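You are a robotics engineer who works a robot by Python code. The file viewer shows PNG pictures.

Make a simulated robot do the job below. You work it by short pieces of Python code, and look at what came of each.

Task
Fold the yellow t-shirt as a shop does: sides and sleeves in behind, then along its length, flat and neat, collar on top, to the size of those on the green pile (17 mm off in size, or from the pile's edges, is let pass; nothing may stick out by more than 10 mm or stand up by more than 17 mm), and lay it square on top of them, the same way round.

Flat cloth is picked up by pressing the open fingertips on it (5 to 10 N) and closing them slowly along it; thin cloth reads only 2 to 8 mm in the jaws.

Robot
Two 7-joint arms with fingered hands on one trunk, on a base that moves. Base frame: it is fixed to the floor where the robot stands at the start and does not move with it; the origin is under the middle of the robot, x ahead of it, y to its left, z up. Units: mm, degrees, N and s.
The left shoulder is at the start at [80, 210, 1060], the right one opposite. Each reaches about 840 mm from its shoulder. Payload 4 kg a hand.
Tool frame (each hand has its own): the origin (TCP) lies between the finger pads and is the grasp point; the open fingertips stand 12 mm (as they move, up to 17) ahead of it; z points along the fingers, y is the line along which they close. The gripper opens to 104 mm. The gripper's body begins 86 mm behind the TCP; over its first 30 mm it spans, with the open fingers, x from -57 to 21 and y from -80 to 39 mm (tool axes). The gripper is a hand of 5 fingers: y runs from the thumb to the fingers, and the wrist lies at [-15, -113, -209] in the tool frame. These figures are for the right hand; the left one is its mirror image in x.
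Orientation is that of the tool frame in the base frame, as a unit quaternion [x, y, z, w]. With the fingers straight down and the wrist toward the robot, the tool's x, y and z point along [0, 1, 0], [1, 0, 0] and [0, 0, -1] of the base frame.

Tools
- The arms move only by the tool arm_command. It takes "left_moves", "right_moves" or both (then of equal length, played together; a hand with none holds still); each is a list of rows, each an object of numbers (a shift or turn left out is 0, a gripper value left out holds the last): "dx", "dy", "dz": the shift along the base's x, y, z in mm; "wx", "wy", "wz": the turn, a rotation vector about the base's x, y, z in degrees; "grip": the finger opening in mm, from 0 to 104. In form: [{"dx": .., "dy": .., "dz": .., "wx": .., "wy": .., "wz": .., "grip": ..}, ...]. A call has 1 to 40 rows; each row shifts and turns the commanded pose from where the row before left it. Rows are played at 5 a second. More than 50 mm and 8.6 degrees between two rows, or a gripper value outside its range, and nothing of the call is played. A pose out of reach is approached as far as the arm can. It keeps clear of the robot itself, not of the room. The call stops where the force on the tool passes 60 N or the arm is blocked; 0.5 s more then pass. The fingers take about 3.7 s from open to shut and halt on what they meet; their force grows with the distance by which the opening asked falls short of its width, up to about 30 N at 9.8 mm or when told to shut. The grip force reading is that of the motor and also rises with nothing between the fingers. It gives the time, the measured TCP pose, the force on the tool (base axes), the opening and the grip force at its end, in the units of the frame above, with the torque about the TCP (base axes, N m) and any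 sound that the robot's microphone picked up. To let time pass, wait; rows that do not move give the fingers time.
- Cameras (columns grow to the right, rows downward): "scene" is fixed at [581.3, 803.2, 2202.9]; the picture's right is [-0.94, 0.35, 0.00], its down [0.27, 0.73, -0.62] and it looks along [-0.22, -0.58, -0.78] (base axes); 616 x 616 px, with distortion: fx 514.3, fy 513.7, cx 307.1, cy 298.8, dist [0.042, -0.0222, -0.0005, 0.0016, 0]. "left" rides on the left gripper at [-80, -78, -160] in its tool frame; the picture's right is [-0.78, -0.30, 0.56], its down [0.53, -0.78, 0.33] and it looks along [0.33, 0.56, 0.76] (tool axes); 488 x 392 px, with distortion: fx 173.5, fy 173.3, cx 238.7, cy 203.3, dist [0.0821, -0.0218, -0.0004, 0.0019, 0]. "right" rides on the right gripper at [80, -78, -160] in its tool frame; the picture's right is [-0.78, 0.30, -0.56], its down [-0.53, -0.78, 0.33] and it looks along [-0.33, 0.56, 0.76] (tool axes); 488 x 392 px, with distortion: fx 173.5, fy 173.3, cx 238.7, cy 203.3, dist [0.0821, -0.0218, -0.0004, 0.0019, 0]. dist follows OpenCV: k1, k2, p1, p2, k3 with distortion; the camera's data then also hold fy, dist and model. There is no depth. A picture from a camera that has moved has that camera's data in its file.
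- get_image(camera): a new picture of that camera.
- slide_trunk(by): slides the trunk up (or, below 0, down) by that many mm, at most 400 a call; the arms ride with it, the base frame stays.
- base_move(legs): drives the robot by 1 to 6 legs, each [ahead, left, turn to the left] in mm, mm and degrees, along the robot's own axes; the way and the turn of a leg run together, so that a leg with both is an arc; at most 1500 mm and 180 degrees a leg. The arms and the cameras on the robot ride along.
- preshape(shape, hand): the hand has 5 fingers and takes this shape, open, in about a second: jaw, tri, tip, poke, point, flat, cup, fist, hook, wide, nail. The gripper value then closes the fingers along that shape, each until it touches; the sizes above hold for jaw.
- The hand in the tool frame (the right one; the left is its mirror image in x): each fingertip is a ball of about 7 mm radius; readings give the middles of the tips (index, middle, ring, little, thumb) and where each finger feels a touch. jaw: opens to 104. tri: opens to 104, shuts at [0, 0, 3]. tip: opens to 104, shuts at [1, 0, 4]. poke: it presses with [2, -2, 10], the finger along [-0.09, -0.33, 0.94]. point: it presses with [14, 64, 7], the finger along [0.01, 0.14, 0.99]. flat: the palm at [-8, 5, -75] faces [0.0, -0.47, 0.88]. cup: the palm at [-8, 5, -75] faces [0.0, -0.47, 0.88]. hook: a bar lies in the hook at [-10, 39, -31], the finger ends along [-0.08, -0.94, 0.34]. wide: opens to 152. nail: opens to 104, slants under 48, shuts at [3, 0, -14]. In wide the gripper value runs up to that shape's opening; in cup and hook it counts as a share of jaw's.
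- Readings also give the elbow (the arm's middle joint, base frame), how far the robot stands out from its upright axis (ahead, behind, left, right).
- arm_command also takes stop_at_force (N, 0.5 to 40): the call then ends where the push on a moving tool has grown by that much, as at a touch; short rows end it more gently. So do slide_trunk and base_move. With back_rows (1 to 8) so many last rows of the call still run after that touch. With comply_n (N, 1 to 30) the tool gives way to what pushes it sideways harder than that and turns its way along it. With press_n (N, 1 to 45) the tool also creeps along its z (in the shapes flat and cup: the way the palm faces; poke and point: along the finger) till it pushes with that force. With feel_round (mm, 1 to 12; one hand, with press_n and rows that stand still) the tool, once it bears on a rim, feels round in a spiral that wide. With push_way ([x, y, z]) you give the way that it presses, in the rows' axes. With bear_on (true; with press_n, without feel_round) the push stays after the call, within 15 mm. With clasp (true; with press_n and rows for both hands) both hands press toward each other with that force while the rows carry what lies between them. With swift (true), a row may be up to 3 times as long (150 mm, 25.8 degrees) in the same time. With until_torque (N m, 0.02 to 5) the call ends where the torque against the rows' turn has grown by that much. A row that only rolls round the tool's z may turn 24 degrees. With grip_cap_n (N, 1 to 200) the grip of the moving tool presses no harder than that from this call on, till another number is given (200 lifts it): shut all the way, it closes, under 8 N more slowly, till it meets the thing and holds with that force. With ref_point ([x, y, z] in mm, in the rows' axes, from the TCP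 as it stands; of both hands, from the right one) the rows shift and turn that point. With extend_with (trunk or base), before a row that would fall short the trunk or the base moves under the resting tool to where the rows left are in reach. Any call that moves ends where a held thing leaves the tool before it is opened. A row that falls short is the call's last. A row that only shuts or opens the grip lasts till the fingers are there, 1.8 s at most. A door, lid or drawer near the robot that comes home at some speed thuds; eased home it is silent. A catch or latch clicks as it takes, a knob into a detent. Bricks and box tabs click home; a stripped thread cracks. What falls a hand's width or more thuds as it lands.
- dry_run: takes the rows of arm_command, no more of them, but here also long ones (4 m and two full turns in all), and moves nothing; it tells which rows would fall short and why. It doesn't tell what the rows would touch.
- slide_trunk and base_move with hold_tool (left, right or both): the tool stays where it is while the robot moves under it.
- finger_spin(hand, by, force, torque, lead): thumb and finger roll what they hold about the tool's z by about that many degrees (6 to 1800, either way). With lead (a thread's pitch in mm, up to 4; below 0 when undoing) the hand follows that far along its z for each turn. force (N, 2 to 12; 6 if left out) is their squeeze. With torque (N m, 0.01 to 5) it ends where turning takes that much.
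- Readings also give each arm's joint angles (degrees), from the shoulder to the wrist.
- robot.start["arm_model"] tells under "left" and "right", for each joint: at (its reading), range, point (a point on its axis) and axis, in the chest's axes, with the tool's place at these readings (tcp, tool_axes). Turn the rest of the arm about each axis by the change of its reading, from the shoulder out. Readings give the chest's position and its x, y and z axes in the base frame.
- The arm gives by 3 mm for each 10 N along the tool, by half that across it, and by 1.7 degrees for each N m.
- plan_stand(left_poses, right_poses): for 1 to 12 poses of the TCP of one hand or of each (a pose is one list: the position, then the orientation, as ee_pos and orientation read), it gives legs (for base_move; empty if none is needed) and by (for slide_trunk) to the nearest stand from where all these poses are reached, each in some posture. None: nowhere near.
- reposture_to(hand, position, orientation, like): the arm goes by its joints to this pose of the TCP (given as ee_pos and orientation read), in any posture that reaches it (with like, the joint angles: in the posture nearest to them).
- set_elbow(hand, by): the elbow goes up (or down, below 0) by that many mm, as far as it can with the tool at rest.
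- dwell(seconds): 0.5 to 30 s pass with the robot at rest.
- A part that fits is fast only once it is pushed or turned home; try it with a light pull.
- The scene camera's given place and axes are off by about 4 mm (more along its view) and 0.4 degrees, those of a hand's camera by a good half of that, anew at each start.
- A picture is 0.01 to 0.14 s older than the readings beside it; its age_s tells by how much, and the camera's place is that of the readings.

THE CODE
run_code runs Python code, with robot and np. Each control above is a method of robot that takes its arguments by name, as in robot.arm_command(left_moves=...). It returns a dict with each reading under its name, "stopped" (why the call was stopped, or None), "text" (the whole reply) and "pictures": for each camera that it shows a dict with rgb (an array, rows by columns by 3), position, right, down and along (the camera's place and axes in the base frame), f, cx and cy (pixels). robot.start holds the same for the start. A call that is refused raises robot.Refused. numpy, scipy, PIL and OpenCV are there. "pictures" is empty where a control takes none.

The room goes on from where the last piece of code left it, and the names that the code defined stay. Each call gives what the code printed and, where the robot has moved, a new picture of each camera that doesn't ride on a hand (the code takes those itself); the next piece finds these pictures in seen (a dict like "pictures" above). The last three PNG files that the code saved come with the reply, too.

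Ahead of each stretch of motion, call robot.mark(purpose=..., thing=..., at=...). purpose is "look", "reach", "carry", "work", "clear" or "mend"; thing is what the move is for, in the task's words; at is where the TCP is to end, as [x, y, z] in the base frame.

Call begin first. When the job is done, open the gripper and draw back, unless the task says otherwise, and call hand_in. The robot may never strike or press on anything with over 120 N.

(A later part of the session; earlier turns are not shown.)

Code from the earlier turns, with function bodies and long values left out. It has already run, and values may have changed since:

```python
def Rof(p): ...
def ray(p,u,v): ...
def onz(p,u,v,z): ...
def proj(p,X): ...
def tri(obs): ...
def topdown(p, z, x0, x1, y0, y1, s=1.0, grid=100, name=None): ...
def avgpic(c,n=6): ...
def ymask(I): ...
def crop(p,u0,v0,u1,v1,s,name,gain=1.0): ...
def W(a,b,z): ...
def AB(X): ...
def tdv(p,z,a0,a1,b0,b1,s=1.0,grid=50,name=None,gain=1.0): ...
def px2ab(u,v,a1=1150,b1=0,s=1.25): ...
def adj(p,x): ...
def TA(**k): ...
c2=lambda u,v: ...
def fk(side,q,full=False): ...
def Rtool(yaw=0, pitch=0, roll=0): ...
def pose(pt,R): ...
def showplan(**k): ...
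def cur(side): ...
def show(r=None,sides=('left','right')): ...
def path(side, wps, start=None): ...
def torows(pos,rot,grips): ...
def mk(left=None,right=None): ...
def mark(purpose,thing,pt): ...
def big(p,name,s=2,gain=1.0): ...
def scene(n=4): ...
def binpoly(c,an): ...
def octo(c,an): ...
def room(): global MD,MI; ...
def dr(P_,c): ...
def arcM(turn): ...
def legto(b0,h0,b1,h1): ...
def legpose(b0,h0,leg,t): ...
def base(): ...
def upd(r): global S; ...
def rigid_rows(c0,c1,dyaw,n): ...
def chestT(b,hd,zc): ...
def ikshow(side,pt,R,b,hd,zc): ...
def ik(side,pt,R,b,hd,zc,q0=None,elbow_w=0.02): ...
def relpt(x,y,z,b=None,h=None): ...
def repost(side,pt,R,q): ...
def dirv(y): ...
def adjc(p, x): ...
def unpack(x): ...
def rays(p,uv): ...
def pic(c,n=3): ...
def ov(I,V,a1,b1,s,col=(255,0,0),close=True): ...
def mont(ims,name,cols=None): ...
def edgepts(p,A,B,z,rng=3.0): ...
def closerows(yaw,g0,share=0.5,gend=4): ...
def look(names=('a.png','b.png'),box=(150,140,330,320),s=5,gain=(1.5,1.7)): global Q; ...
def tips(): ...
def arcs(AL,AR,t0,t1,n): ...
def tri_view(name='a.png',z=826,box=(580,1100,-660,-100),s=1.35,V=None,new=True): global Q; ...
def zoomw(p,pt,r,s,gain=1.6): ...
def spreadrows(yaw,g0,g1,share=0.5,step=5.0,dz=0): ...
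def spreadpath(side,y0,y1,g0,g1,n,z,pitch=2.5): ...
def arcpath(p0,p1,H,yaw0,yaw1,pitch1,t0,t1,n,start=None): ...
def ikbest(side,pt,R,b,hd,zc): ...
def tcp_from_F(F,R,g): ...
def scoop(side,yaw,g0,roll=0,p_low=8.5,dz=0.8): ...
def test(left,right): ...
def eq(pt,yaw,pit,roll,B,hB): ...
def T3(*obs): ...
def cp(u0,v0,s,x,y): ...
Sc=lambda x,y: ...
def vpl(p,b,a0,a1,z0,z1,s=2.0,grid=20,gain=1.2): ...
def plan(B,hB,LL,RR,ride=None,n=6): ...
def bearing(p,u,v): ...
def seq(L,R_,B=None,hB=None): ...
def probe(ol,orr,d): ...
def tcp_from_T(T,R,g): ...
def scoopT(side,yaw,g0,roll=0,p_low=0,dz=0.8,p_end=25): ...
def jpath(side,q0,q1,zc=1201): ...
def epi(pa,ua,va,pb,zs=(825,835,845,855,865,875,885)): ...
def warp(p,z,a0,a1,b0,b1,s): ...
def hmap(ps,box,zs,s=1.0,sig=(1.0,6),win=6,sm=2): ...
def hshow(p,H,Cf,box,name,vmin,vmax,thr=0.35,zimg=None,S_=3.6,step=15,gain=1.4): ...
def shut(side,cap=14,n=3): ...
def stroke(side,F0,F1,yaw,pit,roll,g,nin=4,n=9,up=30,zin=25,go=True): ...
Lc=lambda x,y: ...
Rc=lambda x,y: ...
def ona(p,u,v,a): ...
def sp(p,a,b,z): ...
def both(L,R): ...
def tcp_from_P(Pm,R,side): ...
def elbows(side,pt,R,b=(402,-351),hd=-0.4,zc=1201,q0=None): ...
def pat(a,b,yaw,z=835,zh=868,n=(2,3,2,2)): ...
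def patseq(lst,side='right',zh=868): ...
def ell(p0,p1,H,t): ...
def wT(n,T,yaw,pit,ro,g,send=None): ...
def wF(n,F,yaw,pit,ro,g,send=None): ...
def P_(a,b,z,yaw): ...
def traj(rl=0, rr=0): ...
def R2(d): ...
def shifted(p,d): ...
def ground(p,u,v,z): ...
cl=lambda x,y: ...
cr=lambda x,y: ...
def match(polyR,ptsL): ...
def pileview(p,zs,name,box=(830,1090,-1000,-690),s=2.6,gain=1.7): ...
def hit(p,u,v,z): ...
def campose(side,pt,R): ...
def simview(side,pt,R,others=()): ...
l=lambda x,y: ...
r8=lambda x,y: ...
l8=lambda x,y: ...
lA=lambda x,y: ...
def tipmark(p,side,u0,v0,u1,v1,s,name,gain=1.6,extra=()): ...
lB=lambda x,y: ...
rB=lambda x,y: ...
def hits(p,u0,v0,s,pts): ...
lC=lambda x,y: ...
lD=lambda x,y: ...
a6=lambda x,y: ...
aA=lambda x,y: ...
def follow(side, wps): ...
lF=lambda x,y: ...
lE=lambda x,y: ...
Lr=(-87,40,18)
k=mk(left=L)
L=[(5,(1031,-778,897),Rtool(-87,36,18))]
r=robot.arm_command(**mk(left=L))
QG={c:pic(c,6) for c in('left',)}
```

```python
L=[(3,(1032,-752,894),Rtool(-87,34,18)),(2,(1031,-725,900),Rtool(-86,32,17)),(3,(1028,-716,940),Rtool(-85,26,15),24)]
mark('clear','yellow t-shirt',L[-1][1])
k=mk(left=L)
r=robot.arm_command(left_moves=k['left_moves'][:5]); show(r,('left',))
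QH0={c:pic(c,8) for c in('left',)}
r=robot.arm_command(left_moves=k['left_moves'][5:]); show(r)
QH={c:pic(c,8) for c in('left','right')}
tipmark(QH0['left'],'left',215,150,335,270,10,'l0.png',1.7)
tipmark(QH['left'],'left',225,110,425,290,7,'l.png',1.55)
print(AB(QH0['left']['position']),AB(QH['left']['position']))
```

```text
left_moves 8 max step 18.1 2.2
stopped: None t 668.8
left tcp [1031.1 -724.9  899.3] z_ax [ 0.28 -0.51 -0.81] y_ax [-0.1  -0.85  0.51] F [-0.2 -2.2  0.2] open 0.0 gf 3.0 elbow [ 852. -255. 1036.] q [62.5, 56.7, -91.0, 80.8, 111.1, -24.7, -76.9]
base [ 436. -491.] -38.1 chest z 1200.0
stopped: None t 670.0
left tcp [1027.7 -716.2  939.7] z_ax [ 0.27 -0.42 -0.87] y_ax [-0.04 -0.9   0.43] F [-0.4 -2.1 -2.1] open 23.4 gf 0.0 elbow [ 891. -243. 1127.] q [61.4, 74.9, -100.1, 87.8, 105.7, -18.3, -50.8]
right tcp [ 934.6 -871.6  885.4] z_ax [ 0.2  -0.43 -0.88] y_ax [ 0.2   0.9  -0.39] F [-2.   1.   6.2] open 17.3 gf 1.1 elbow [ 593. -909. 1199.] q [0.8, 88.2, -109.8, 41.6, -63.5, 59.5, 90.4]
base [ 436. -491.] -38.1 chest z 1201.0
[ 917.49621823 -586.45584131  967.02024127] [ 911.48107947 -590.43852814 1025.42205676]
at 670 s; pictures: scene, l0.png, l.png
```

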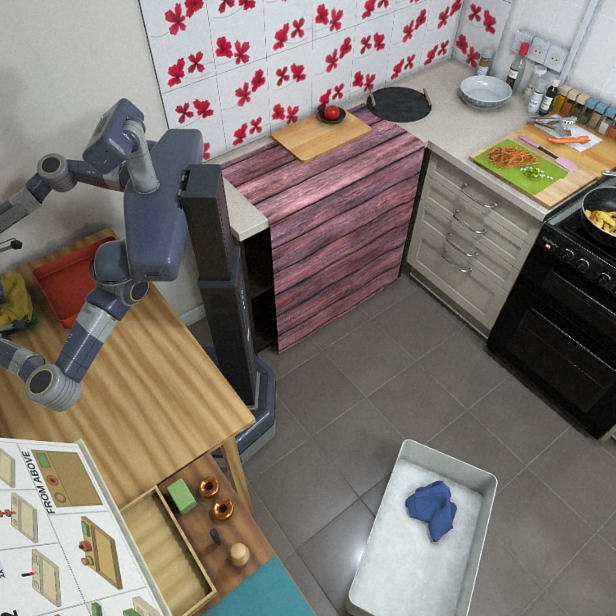

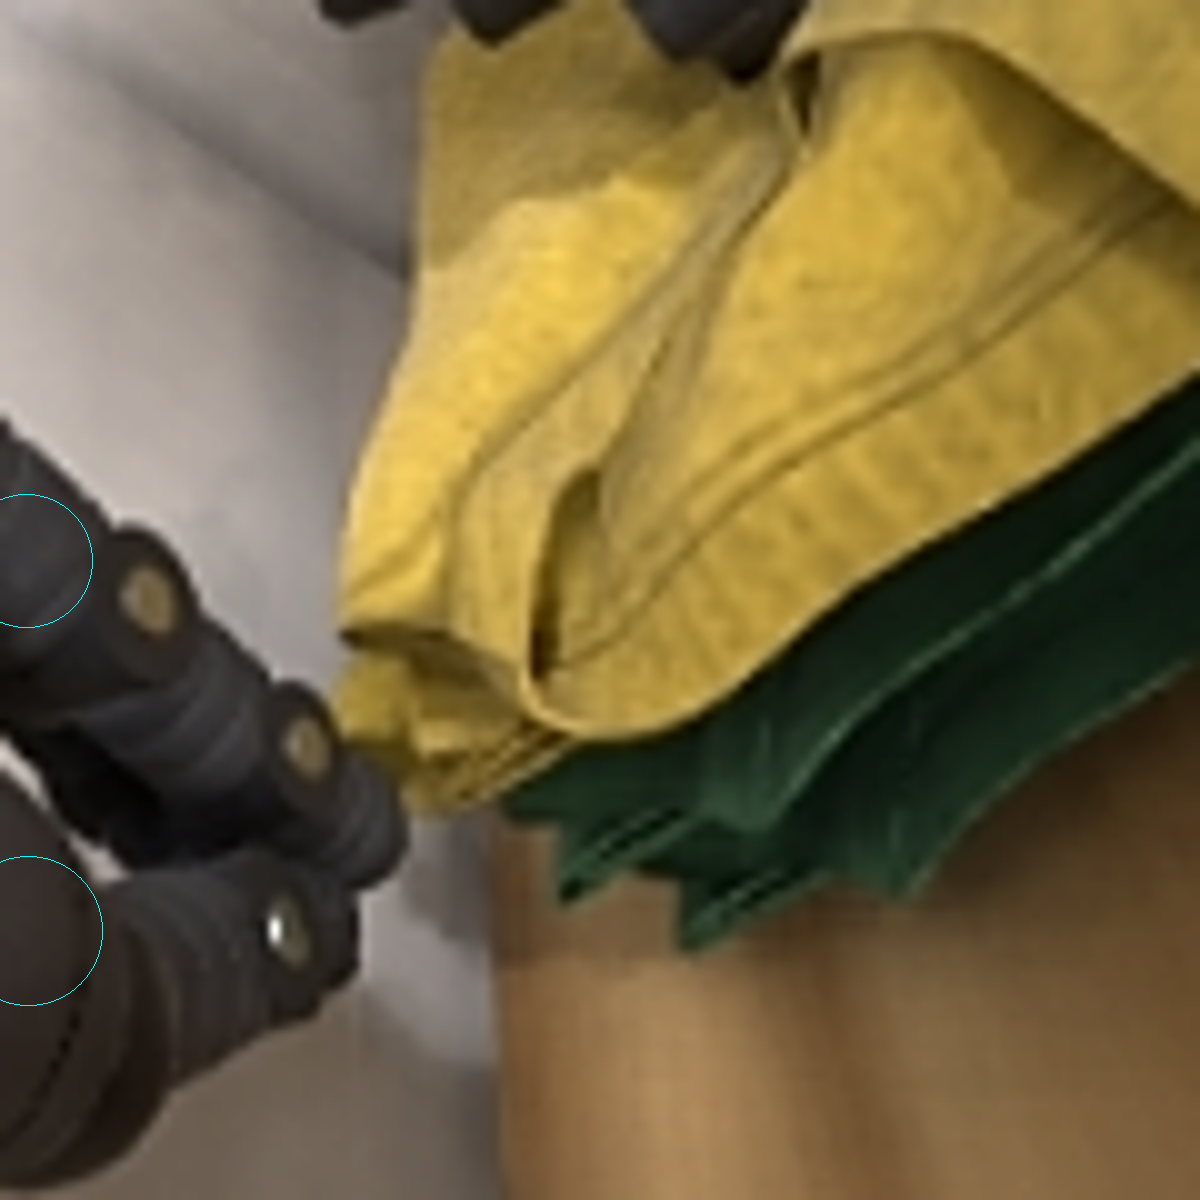

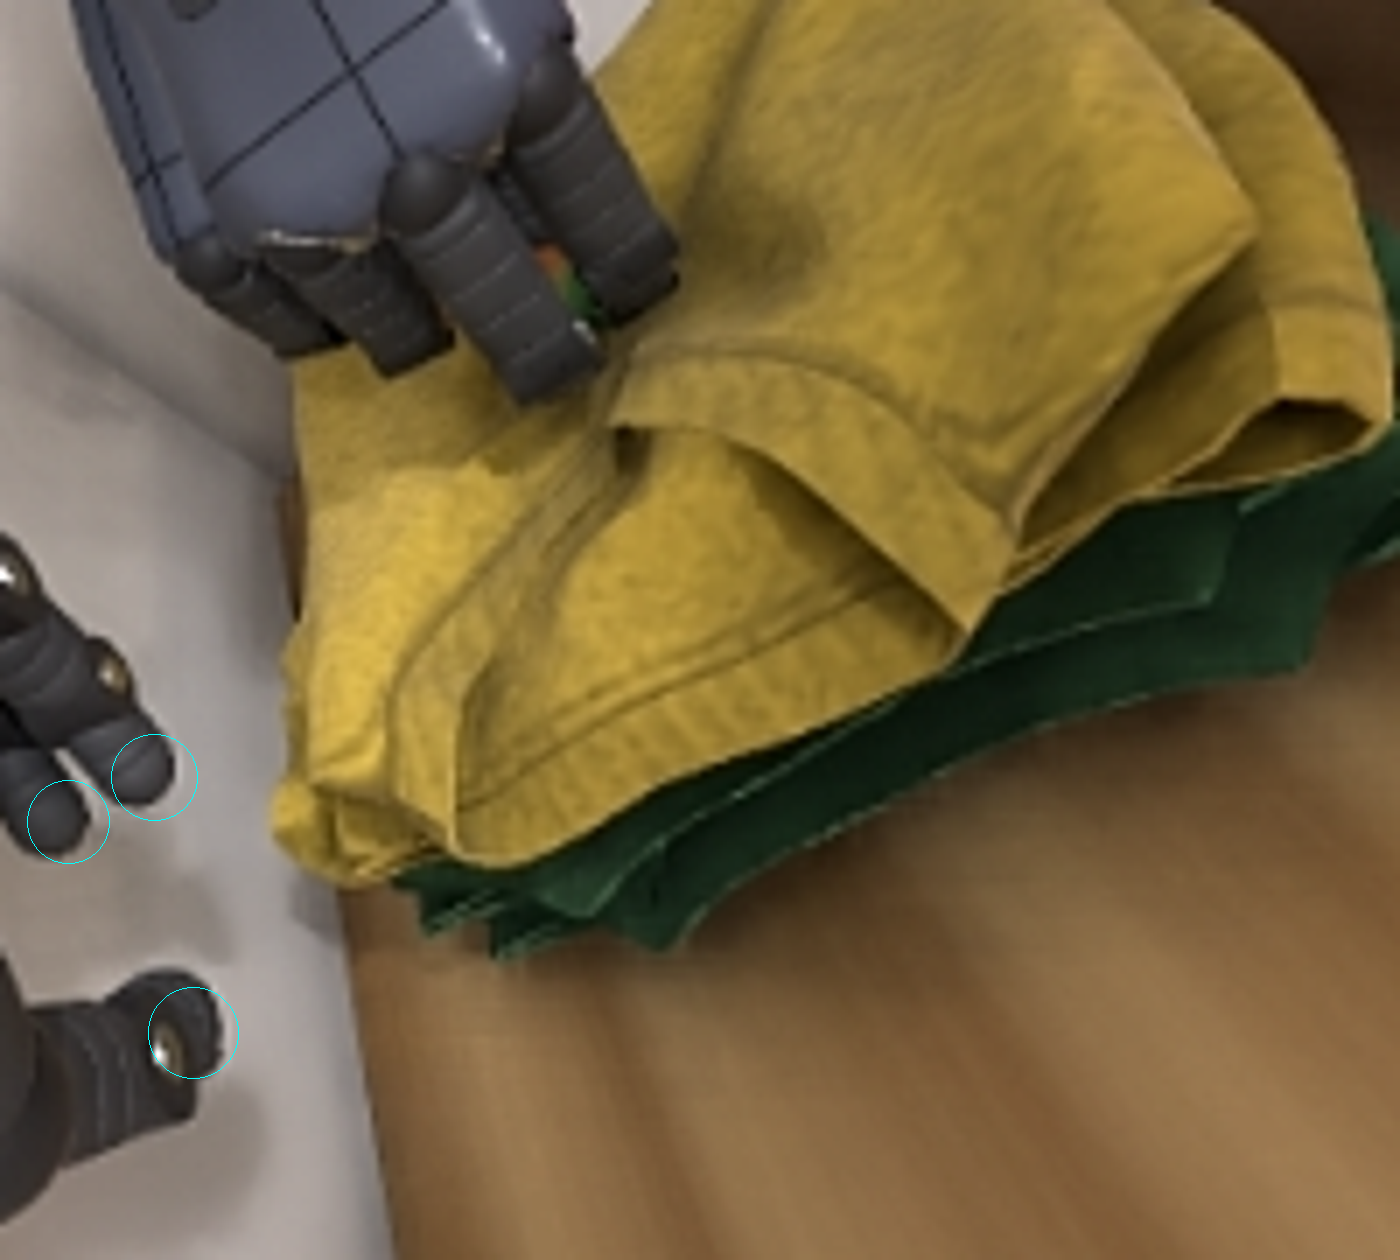

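```python
h0=lambda x,y:(QH0['left'],*cp(215,150,10,x,y)); h1=lambda x,y:(QH['left'],*cp(225,110,7,x,y))
for nm,o in dict(sh=(h0(340,635),h1(310,782)),tip=(h0(532,705),h1(452,850)),hem=(h0(435,815),h1(350,886)),flap=(h0(332,715),h1(274,828)),gtip=(h0(765,828),h1(592,917)),gsh=(h0(505,812),h1(392,882)),ghem=(h0(565,905),h1(428,935)),ghem2=(h0(688,950),h1(498,960)),gtip2=(h0(905,893),h1(668,948))).items(): print(nm,T3(*o))
crop(QH0['left'],330,100,470,230,9,'l0.png',1.7)
crop(QH['left'],330,90,470,220,9,'l.png',1.7)
pileview(QH['left'],(868,886),'a.png',box=(820,1080,-980,-680),gain=1.45)
```

```text
sh (array([1026., -767.,  899.]), [0.4, 0.4])
tip (array([1007., -744.,  885.]), [0.2, 0.2])
hem (array([1045., -770.,  870.]), [0.0, 0.0])
flap (array([1048., -781.,  886.]), [1.1, 1.1])
gtip (array([1004., -743.,  854.]), [0.2, 0.2])
gsh (array([1041., -773.,  861.]), [0.0, 0.0])
ghem (array([1046., -770.,  846.]), [0.3, 0.3])
ghem2 (array([1044., -773.,  825.]), [0.0, 0.0])
gtip2 (array([1004., -747.,  832.]), [0.2, 0.2])
at 670 s; pictures: l0.png, l.png, a.png
```

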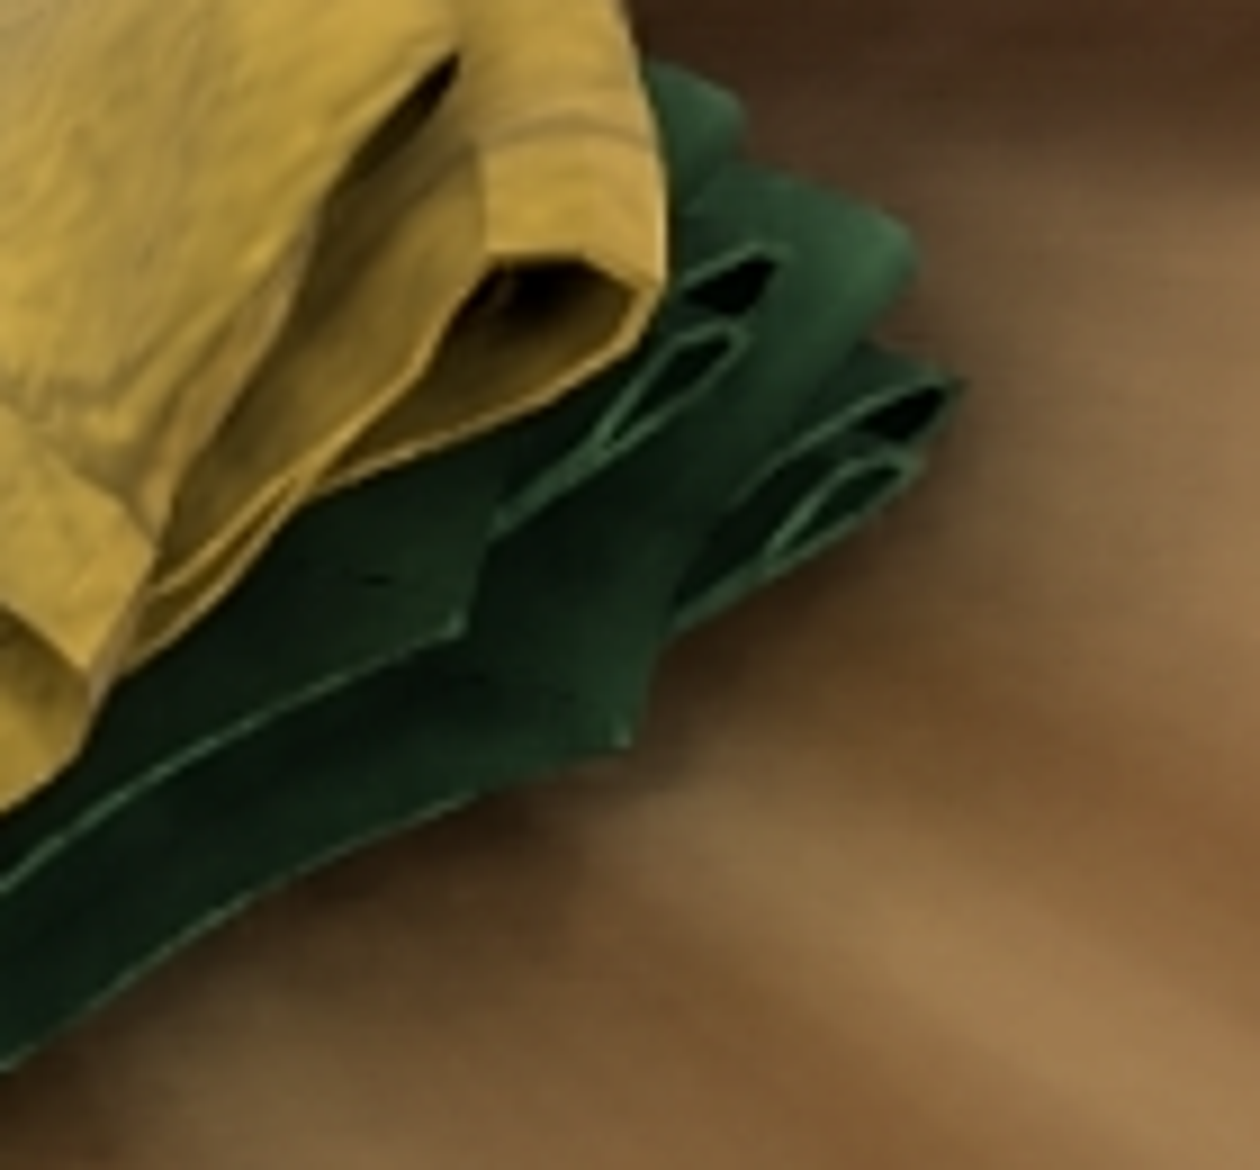

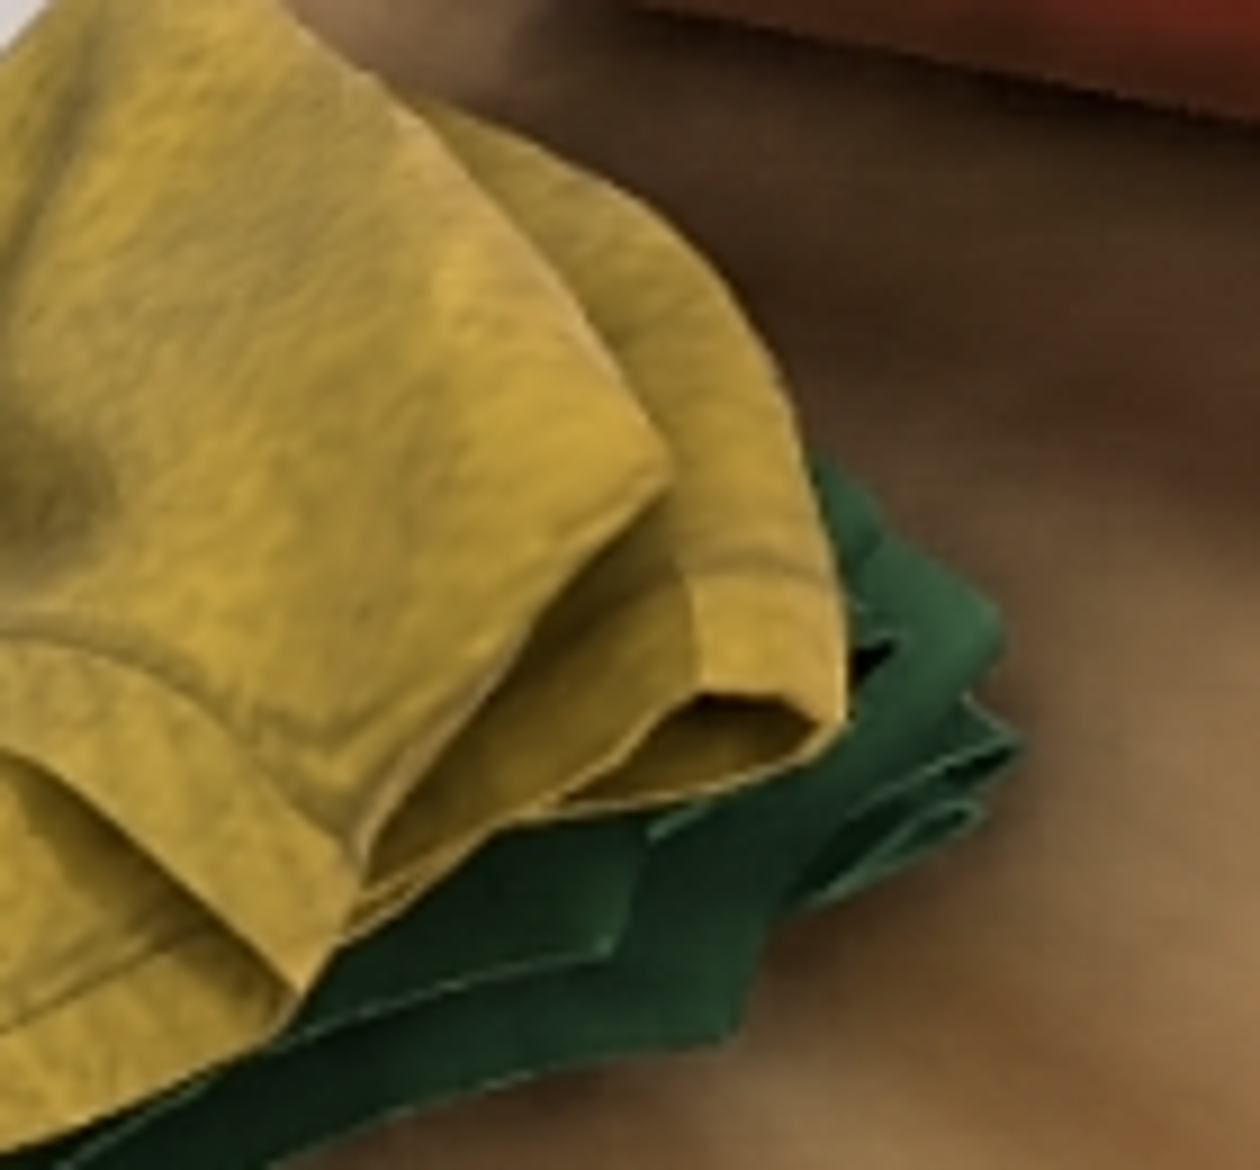

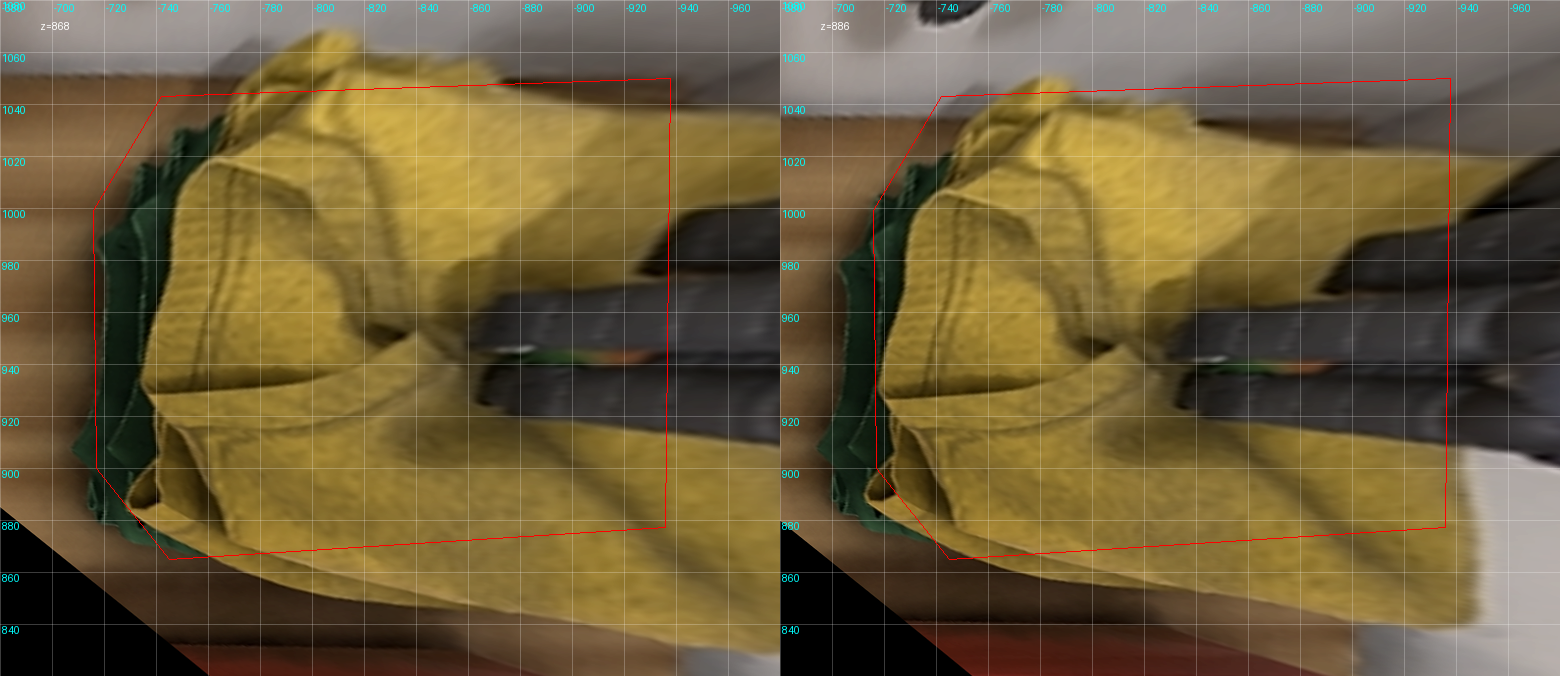

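```python
Lr=(-88,34,15)
L=[wT(3,(1014,-770,916),*Lr,24,24),wT(2,(1015,-775,893),*Lr,24,24),wT(4,(1031,-775,888),*Lr,24,24)]
print([w[1].round() for w in L]); test(L,None)
mark('work','yellow t-shirt',L[-1][1])
r=robot.arm_command(**mk(left=L)); show(r)
QI={c:pic(c,8) for c in('left',)}
tipmark(QI['left'],'left',195,140,375,310,7,'l.png',1.7)
```

```text
[array([1011., -785.,  928.]), array([1012., -790.,  905.]), array([1028., -790.,  900.])]
left_moves 9 max step 33.6 3.0
every row is in reach

left_moves 9 max step 33.6 3.0
stopped: None t 672.3
left tcp [1028.2 -789.5  900.1] z_ax [ 0.23 -0.55 -0.8 ] y_ax [-0.11 -0.83  0.54] F [-1.1 -0.7 -0.1] open 22.7 gf 0.1 elbow [ 869. -310. 1028.] q [49.0, 55.4, -83.4, 71.4, 112.7, -25.7, -77.9]
right tcp [ 934.5 -871.5  885.4] z_ax [ 0.2  -0.43 -0.88] y_ax [ 0.2   0.9  -0.39] F [-2.   0.9  5.8] open 17.3 gf 0.5 elbow [ 593. -909. 1198.] q [0.9, 88.4, -109.8, 41.8, -63.5, 59.5, 90.6]
base [ 436. -491.] -38.1 chest z 1200.0
at 672 s; pictures: scene, l.png
```

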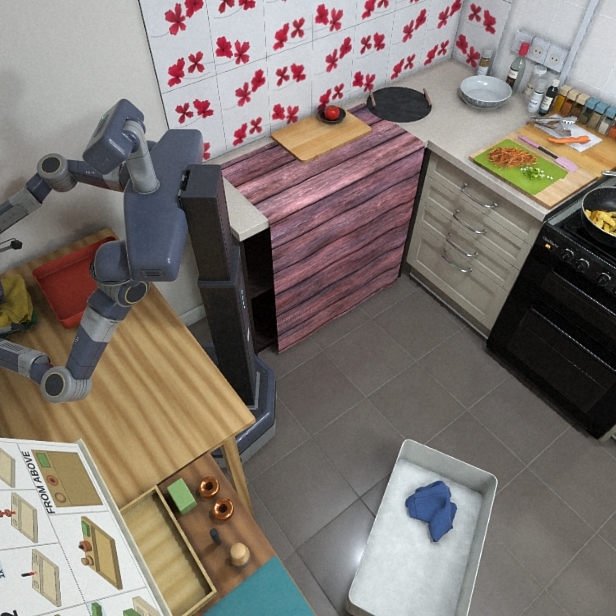

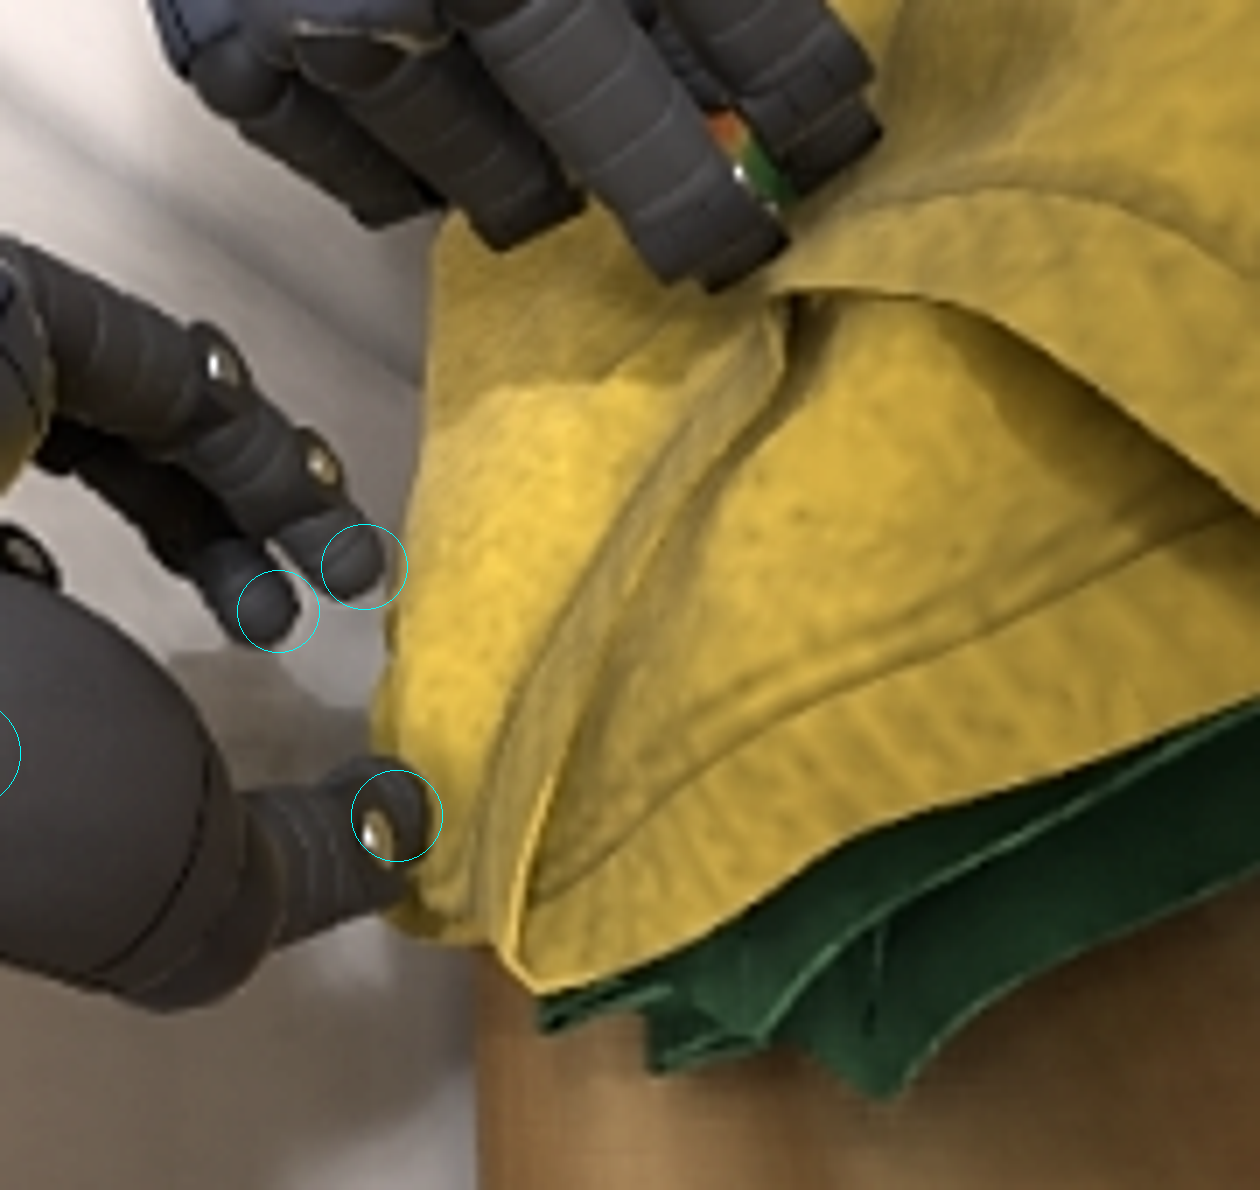

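```python
r=robot.arm_command(left_moves=[{}]*6,press_n=4,bear_on=True,push_way=[0,0,-1]); show(r,('left',))
R_=[(2,(934,-868,925),Rtool(85,-25,-15),24),wF(3,(880,-790,935),92,-32,-16,40,40),wF(3,(872,-735,922),98,-38,-16,40,40)]
test(None,R_); follow('right',R_)
mark('reach','yellow t-shirt',R_[-1][1])
k=mk(right=R_)
r=robot.arm_command(right_moves=k['right_moves'][:4]); show(r)
QJ0={c:pic(c,6) for c in('left','right')}
r=robot.arm_command(right_moves=k['right_moves'][4:]); show(r)
QJ={c:pic(c,6) for c in('left','right')}
crop(QJ0['left'],220,60,488,300,5,'l0.png',1.6)
crop(QJ0['right'],110,130,330,392,5,'r0.png',1.7)
tipmark(QJ['right'],'right',130,180,310,360,7,'r.png',1.7)
```

```text
stopped: None t 674.0
left tcp [1028.4 -789.7  891.6] z_ax [ 0.23 -0.55 -0.8 ] y_ax [-0.11 -0.83  0.54] F [-1.5 -1.4  1.7] open 23.4 gf 0.0 elbow [ 865. -312. 1021.] q [48.6, 53.9, -82.5, 70.3, 112.7, -26.1, -79.8]
base [ 436. -491.] -38.1 chest z 1200.0
right_moves 8 max step 36.6 2.8
every row is in reach
right fingertips at the last pose, as now bent (base frame): [[1048.0, -452.0, 926.0], [1063.0, -444.0, 930.0], [1053.0, -426.0, 992.0], [1060.0, -420.0, 1000.0], [1060.0, -472.0, 945.0]]
right q [  -2.  105. -117.   76.  -76.   55.  119.] elbow/wrist end (array([ 590., -885., 1287.]), array([ 814., -722., 1170.])) min b elbow -920.0 min z 1208.0
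right_moves 8 max step 36.6 2.8
stopped: None t 675.4
left tcp [1028.3 -790.   889.5] z_ax [ 0.23 -0.55 -0.8 ] y_ax [-0.11 -0.83  0.54] F [-0.3 -0.2  3. ] open 23.4 gf 0.1 elbow [ 865. -313. 1020.] q [48.5, 53.6, -82.3, 70.0, 112.7, -26.2, -80.2]
right tcp [ 890.9 -835.2  945.1] z_ax [ 0.23 -0.5  -0.83] y_ax [ 0.14  0.86 -0.48] F [-0.4 -0.7 -0.9] open 38.5 gf 0.0 elbow [ 567. -926. 1264.] q [6.7, 100.8, -112.1, 65.8, -68.0, 57.8, 104.7]
base [ 436. -491.] -38.1 chest z 1200.0
stopped: None t 676.8
left tcp [1028.8 -790.3  889.4] z_ax [ 0.23 -0.55 -0.8 ] y_ax [-0.11 -0.83  0.54] F [ 0.5 -0.7  4.3] open 23.4 gf 0.0 elbow [ 864. -314. 1020.] q [48.4, 53.6, -82.2, 69.9, 112.7, -26.3, -80.3]
right tcp [ 868.2 -756.   937.7] z_ax [ 0.3  -0.58 -0.76] y_ax [ 0.06  0.8  -0.59] F [-0.1 -1.4 -0.2] open 38.5 gf 0.0 elbow [ 592. -889. 1291.] q [-2.0, 105.8, -117.7, 78.4, -77.2, 53.9, 121.0]
base [ 436. -491.] -38.1 chest z 1200.0
at 677 s; pictures: scene, l0.png, r0.png, r.png
```

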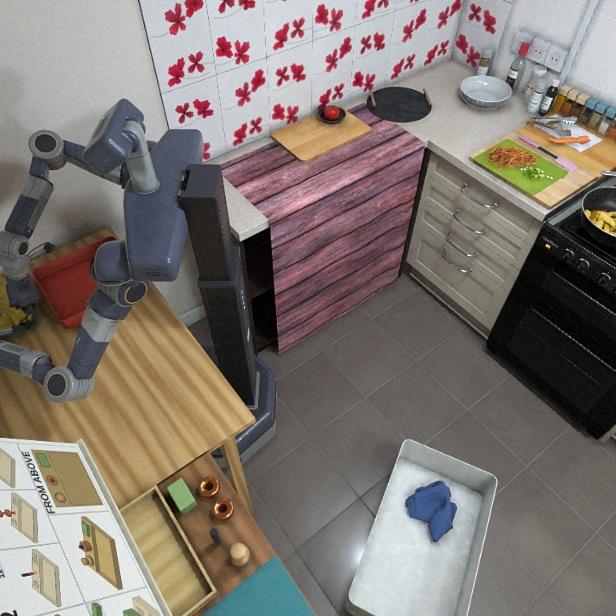

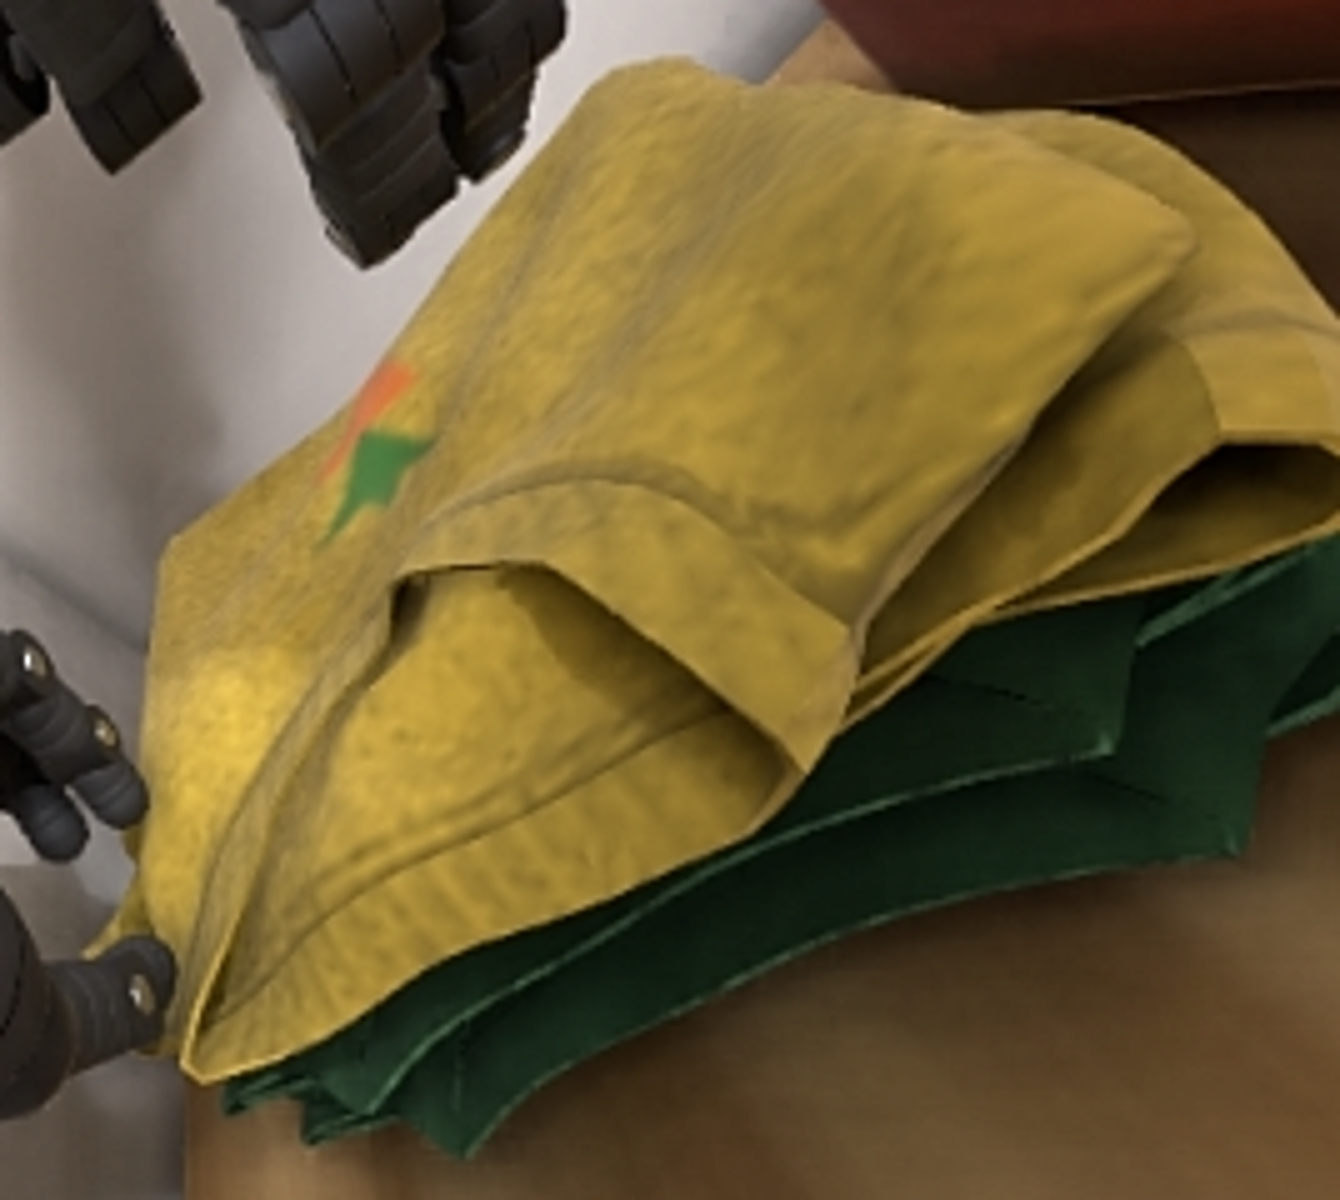

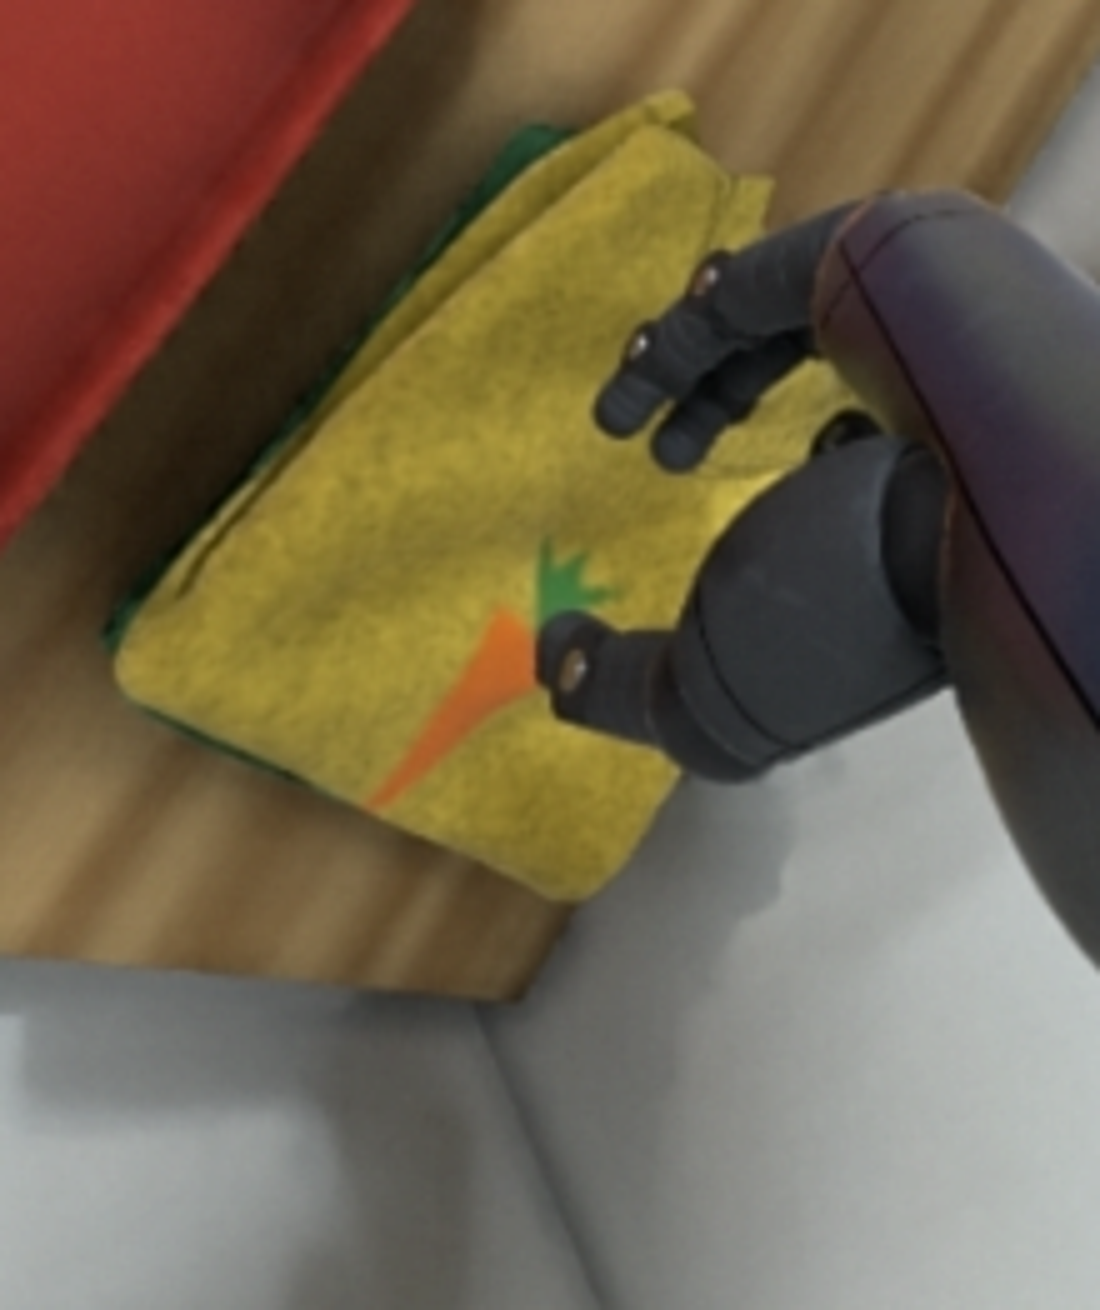

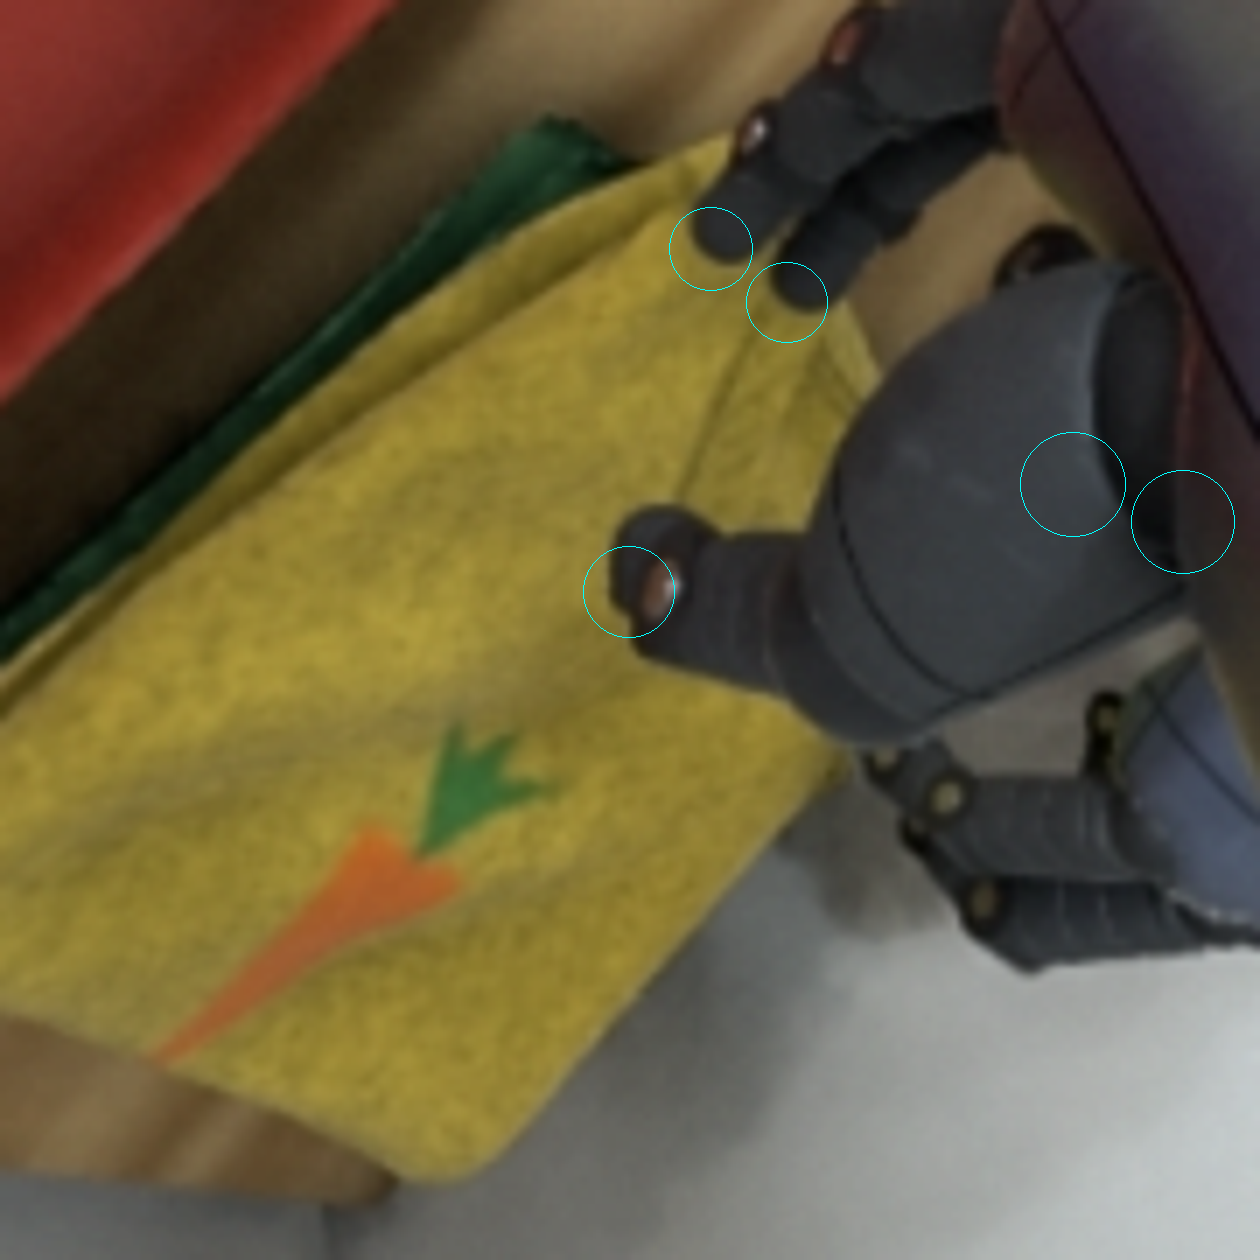

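```python
j0=lambda x,y:(QJ0['left'],*cp(220,60,5,x,y)); jr=lambda x,y:(QJ0['right'],*cp(110,130,5,x,y))
for nm,o in dict(sh=(j0(1192,248),jr(648,125)),crest=(j0(1222,443),jr(693,105)),crest2=(j0(1318,443),jr(682,92)),tip=(j0(808,772),jr(773,178)),band=(j0(852,628),jr(735,176))).items(): print(nm,T3(*o))
hh0=lambda x,y:(QH0['left'],*cp(330,100,9,x,y)); hh1=lambda x,y:(QH['left'],*cp(330,90,9,x,y))
for nm,o in dict(sh=(hh0(458,52),hh1(668,478)),crest=(hh0(490,262),hh1(703,698)),crest2=(hh0(582,258),hh1(778,695)),outer=(hh0(665,285),hh1(846,720)),low=(hh0(630,352),hh1(805,765)),band=(hh0(158,550),hh1(362,880)),gsh=(hh0(742,115),hh1(880,535)),ghem=(hh0(785,250),hh1(895,640)),gtip=(hh0(462,632),hh1(608,952))).items(): print(nm,T3(*o))
```

```text
sh (array([ 875., -739.,  887.]), [2.2, 2.2])
crest (array([ 887., -724.,  882.]), [3.0, 3.0])
crest2 (array([ 884., -723.,  879.]), [3.1, 3.1])
tip (array([ 923., -721.,  882.]), [1.6, 1.6])
band (array([ 911., -730.,  883.]), [2.5, 2.5])
sh (array([ 877., -748.,  886.]), [0.2, 0.2])
crest (array([ 889., -727.,  882.]), [0.2, 0.2])
crest2 (array([ 885., -728.,  877.]), [0.2, 0.2])
outer (array([ 884., -727.,  871.]), [0.1, 0.1])
low (array([ 887., -728.,  868.]), [0.1, 0.1])
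band (array([ 916., -737.,  877.]), [0.1, 0.1])
gsh (array([ 868., -750.,  863.]), [0.5, 0.5])
ghem (array([ 872., -750.,  850.]), [0.5, 0.5])
gtip (array([ 907., -735.,  851.]), [0.1, 0.1])
at 677 s; pictures: none, as the robot has not moved
```

```python
Rr=(103,-38,-7)
L=[(2,(1028,-788,915),Rtool(-88,33,15),24),(3,(1024,-722,942),Rtool(-85,26,15),24),(4,(1024,-722,942),Rtool(-85,26,15),24)]
R_=[(2,(868,-756,938),Rtool(98,-38,-16),40),wF(3,(886,-728,915),101,-38,-10,40,40),wF(4,(892,-727,875),*Rr,40,40)]
test(L,R_)
mark('work','yellow t-shirt',R_[-1][1])
k=mk(left=L,right=R_)
r=robot.arm_command(left_moves=k['left_moves'][:5],right_moves=[{}]*5); show(r)
QK={c:pic(c,8) for c in('left','right')}
tipmark(QK['left'],'left',225,130,375,280,8,'l.png',1.6)
```

```text
left_moves 9 max step 33.1 2.8
right_moves 9 max step 14.2 2.2
every row is in reach

left_moves 9 max step 33.1 2.8
right_moves 9 max step 14.2 2.2
stopped: None t 678.5
left tcp [1023.8 -721.7  939.9] z_ax [ 0.27 -0.42 -0.87] y_ax [-0.03 -0.91  0.42] F [-0.5 -0.7 -0.6] open 23.0 gf 0.1 elbow [ 892. -246. 1125.] q [60.7, 75.0, -99.7, 88.7, 100.4, -18.1, -44.8]
right tcp [ 868.7 -756.3  937.7] z_ax [ 0.3  -0.58 -0.76] y_ax [ 0.06  0.8  -0.59] F [-0.9 -1.4 -0.5] open 38.5 gf 0.1 elbow [ 592. -890. 1291.] q [-1.8, 105.9, -117.6, 78.4, -77.1, 53.9, 120.9]
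base [ 436. -491.] -38.1 chest z 1199.5
at 679 s; pictures: scene, l.png
```

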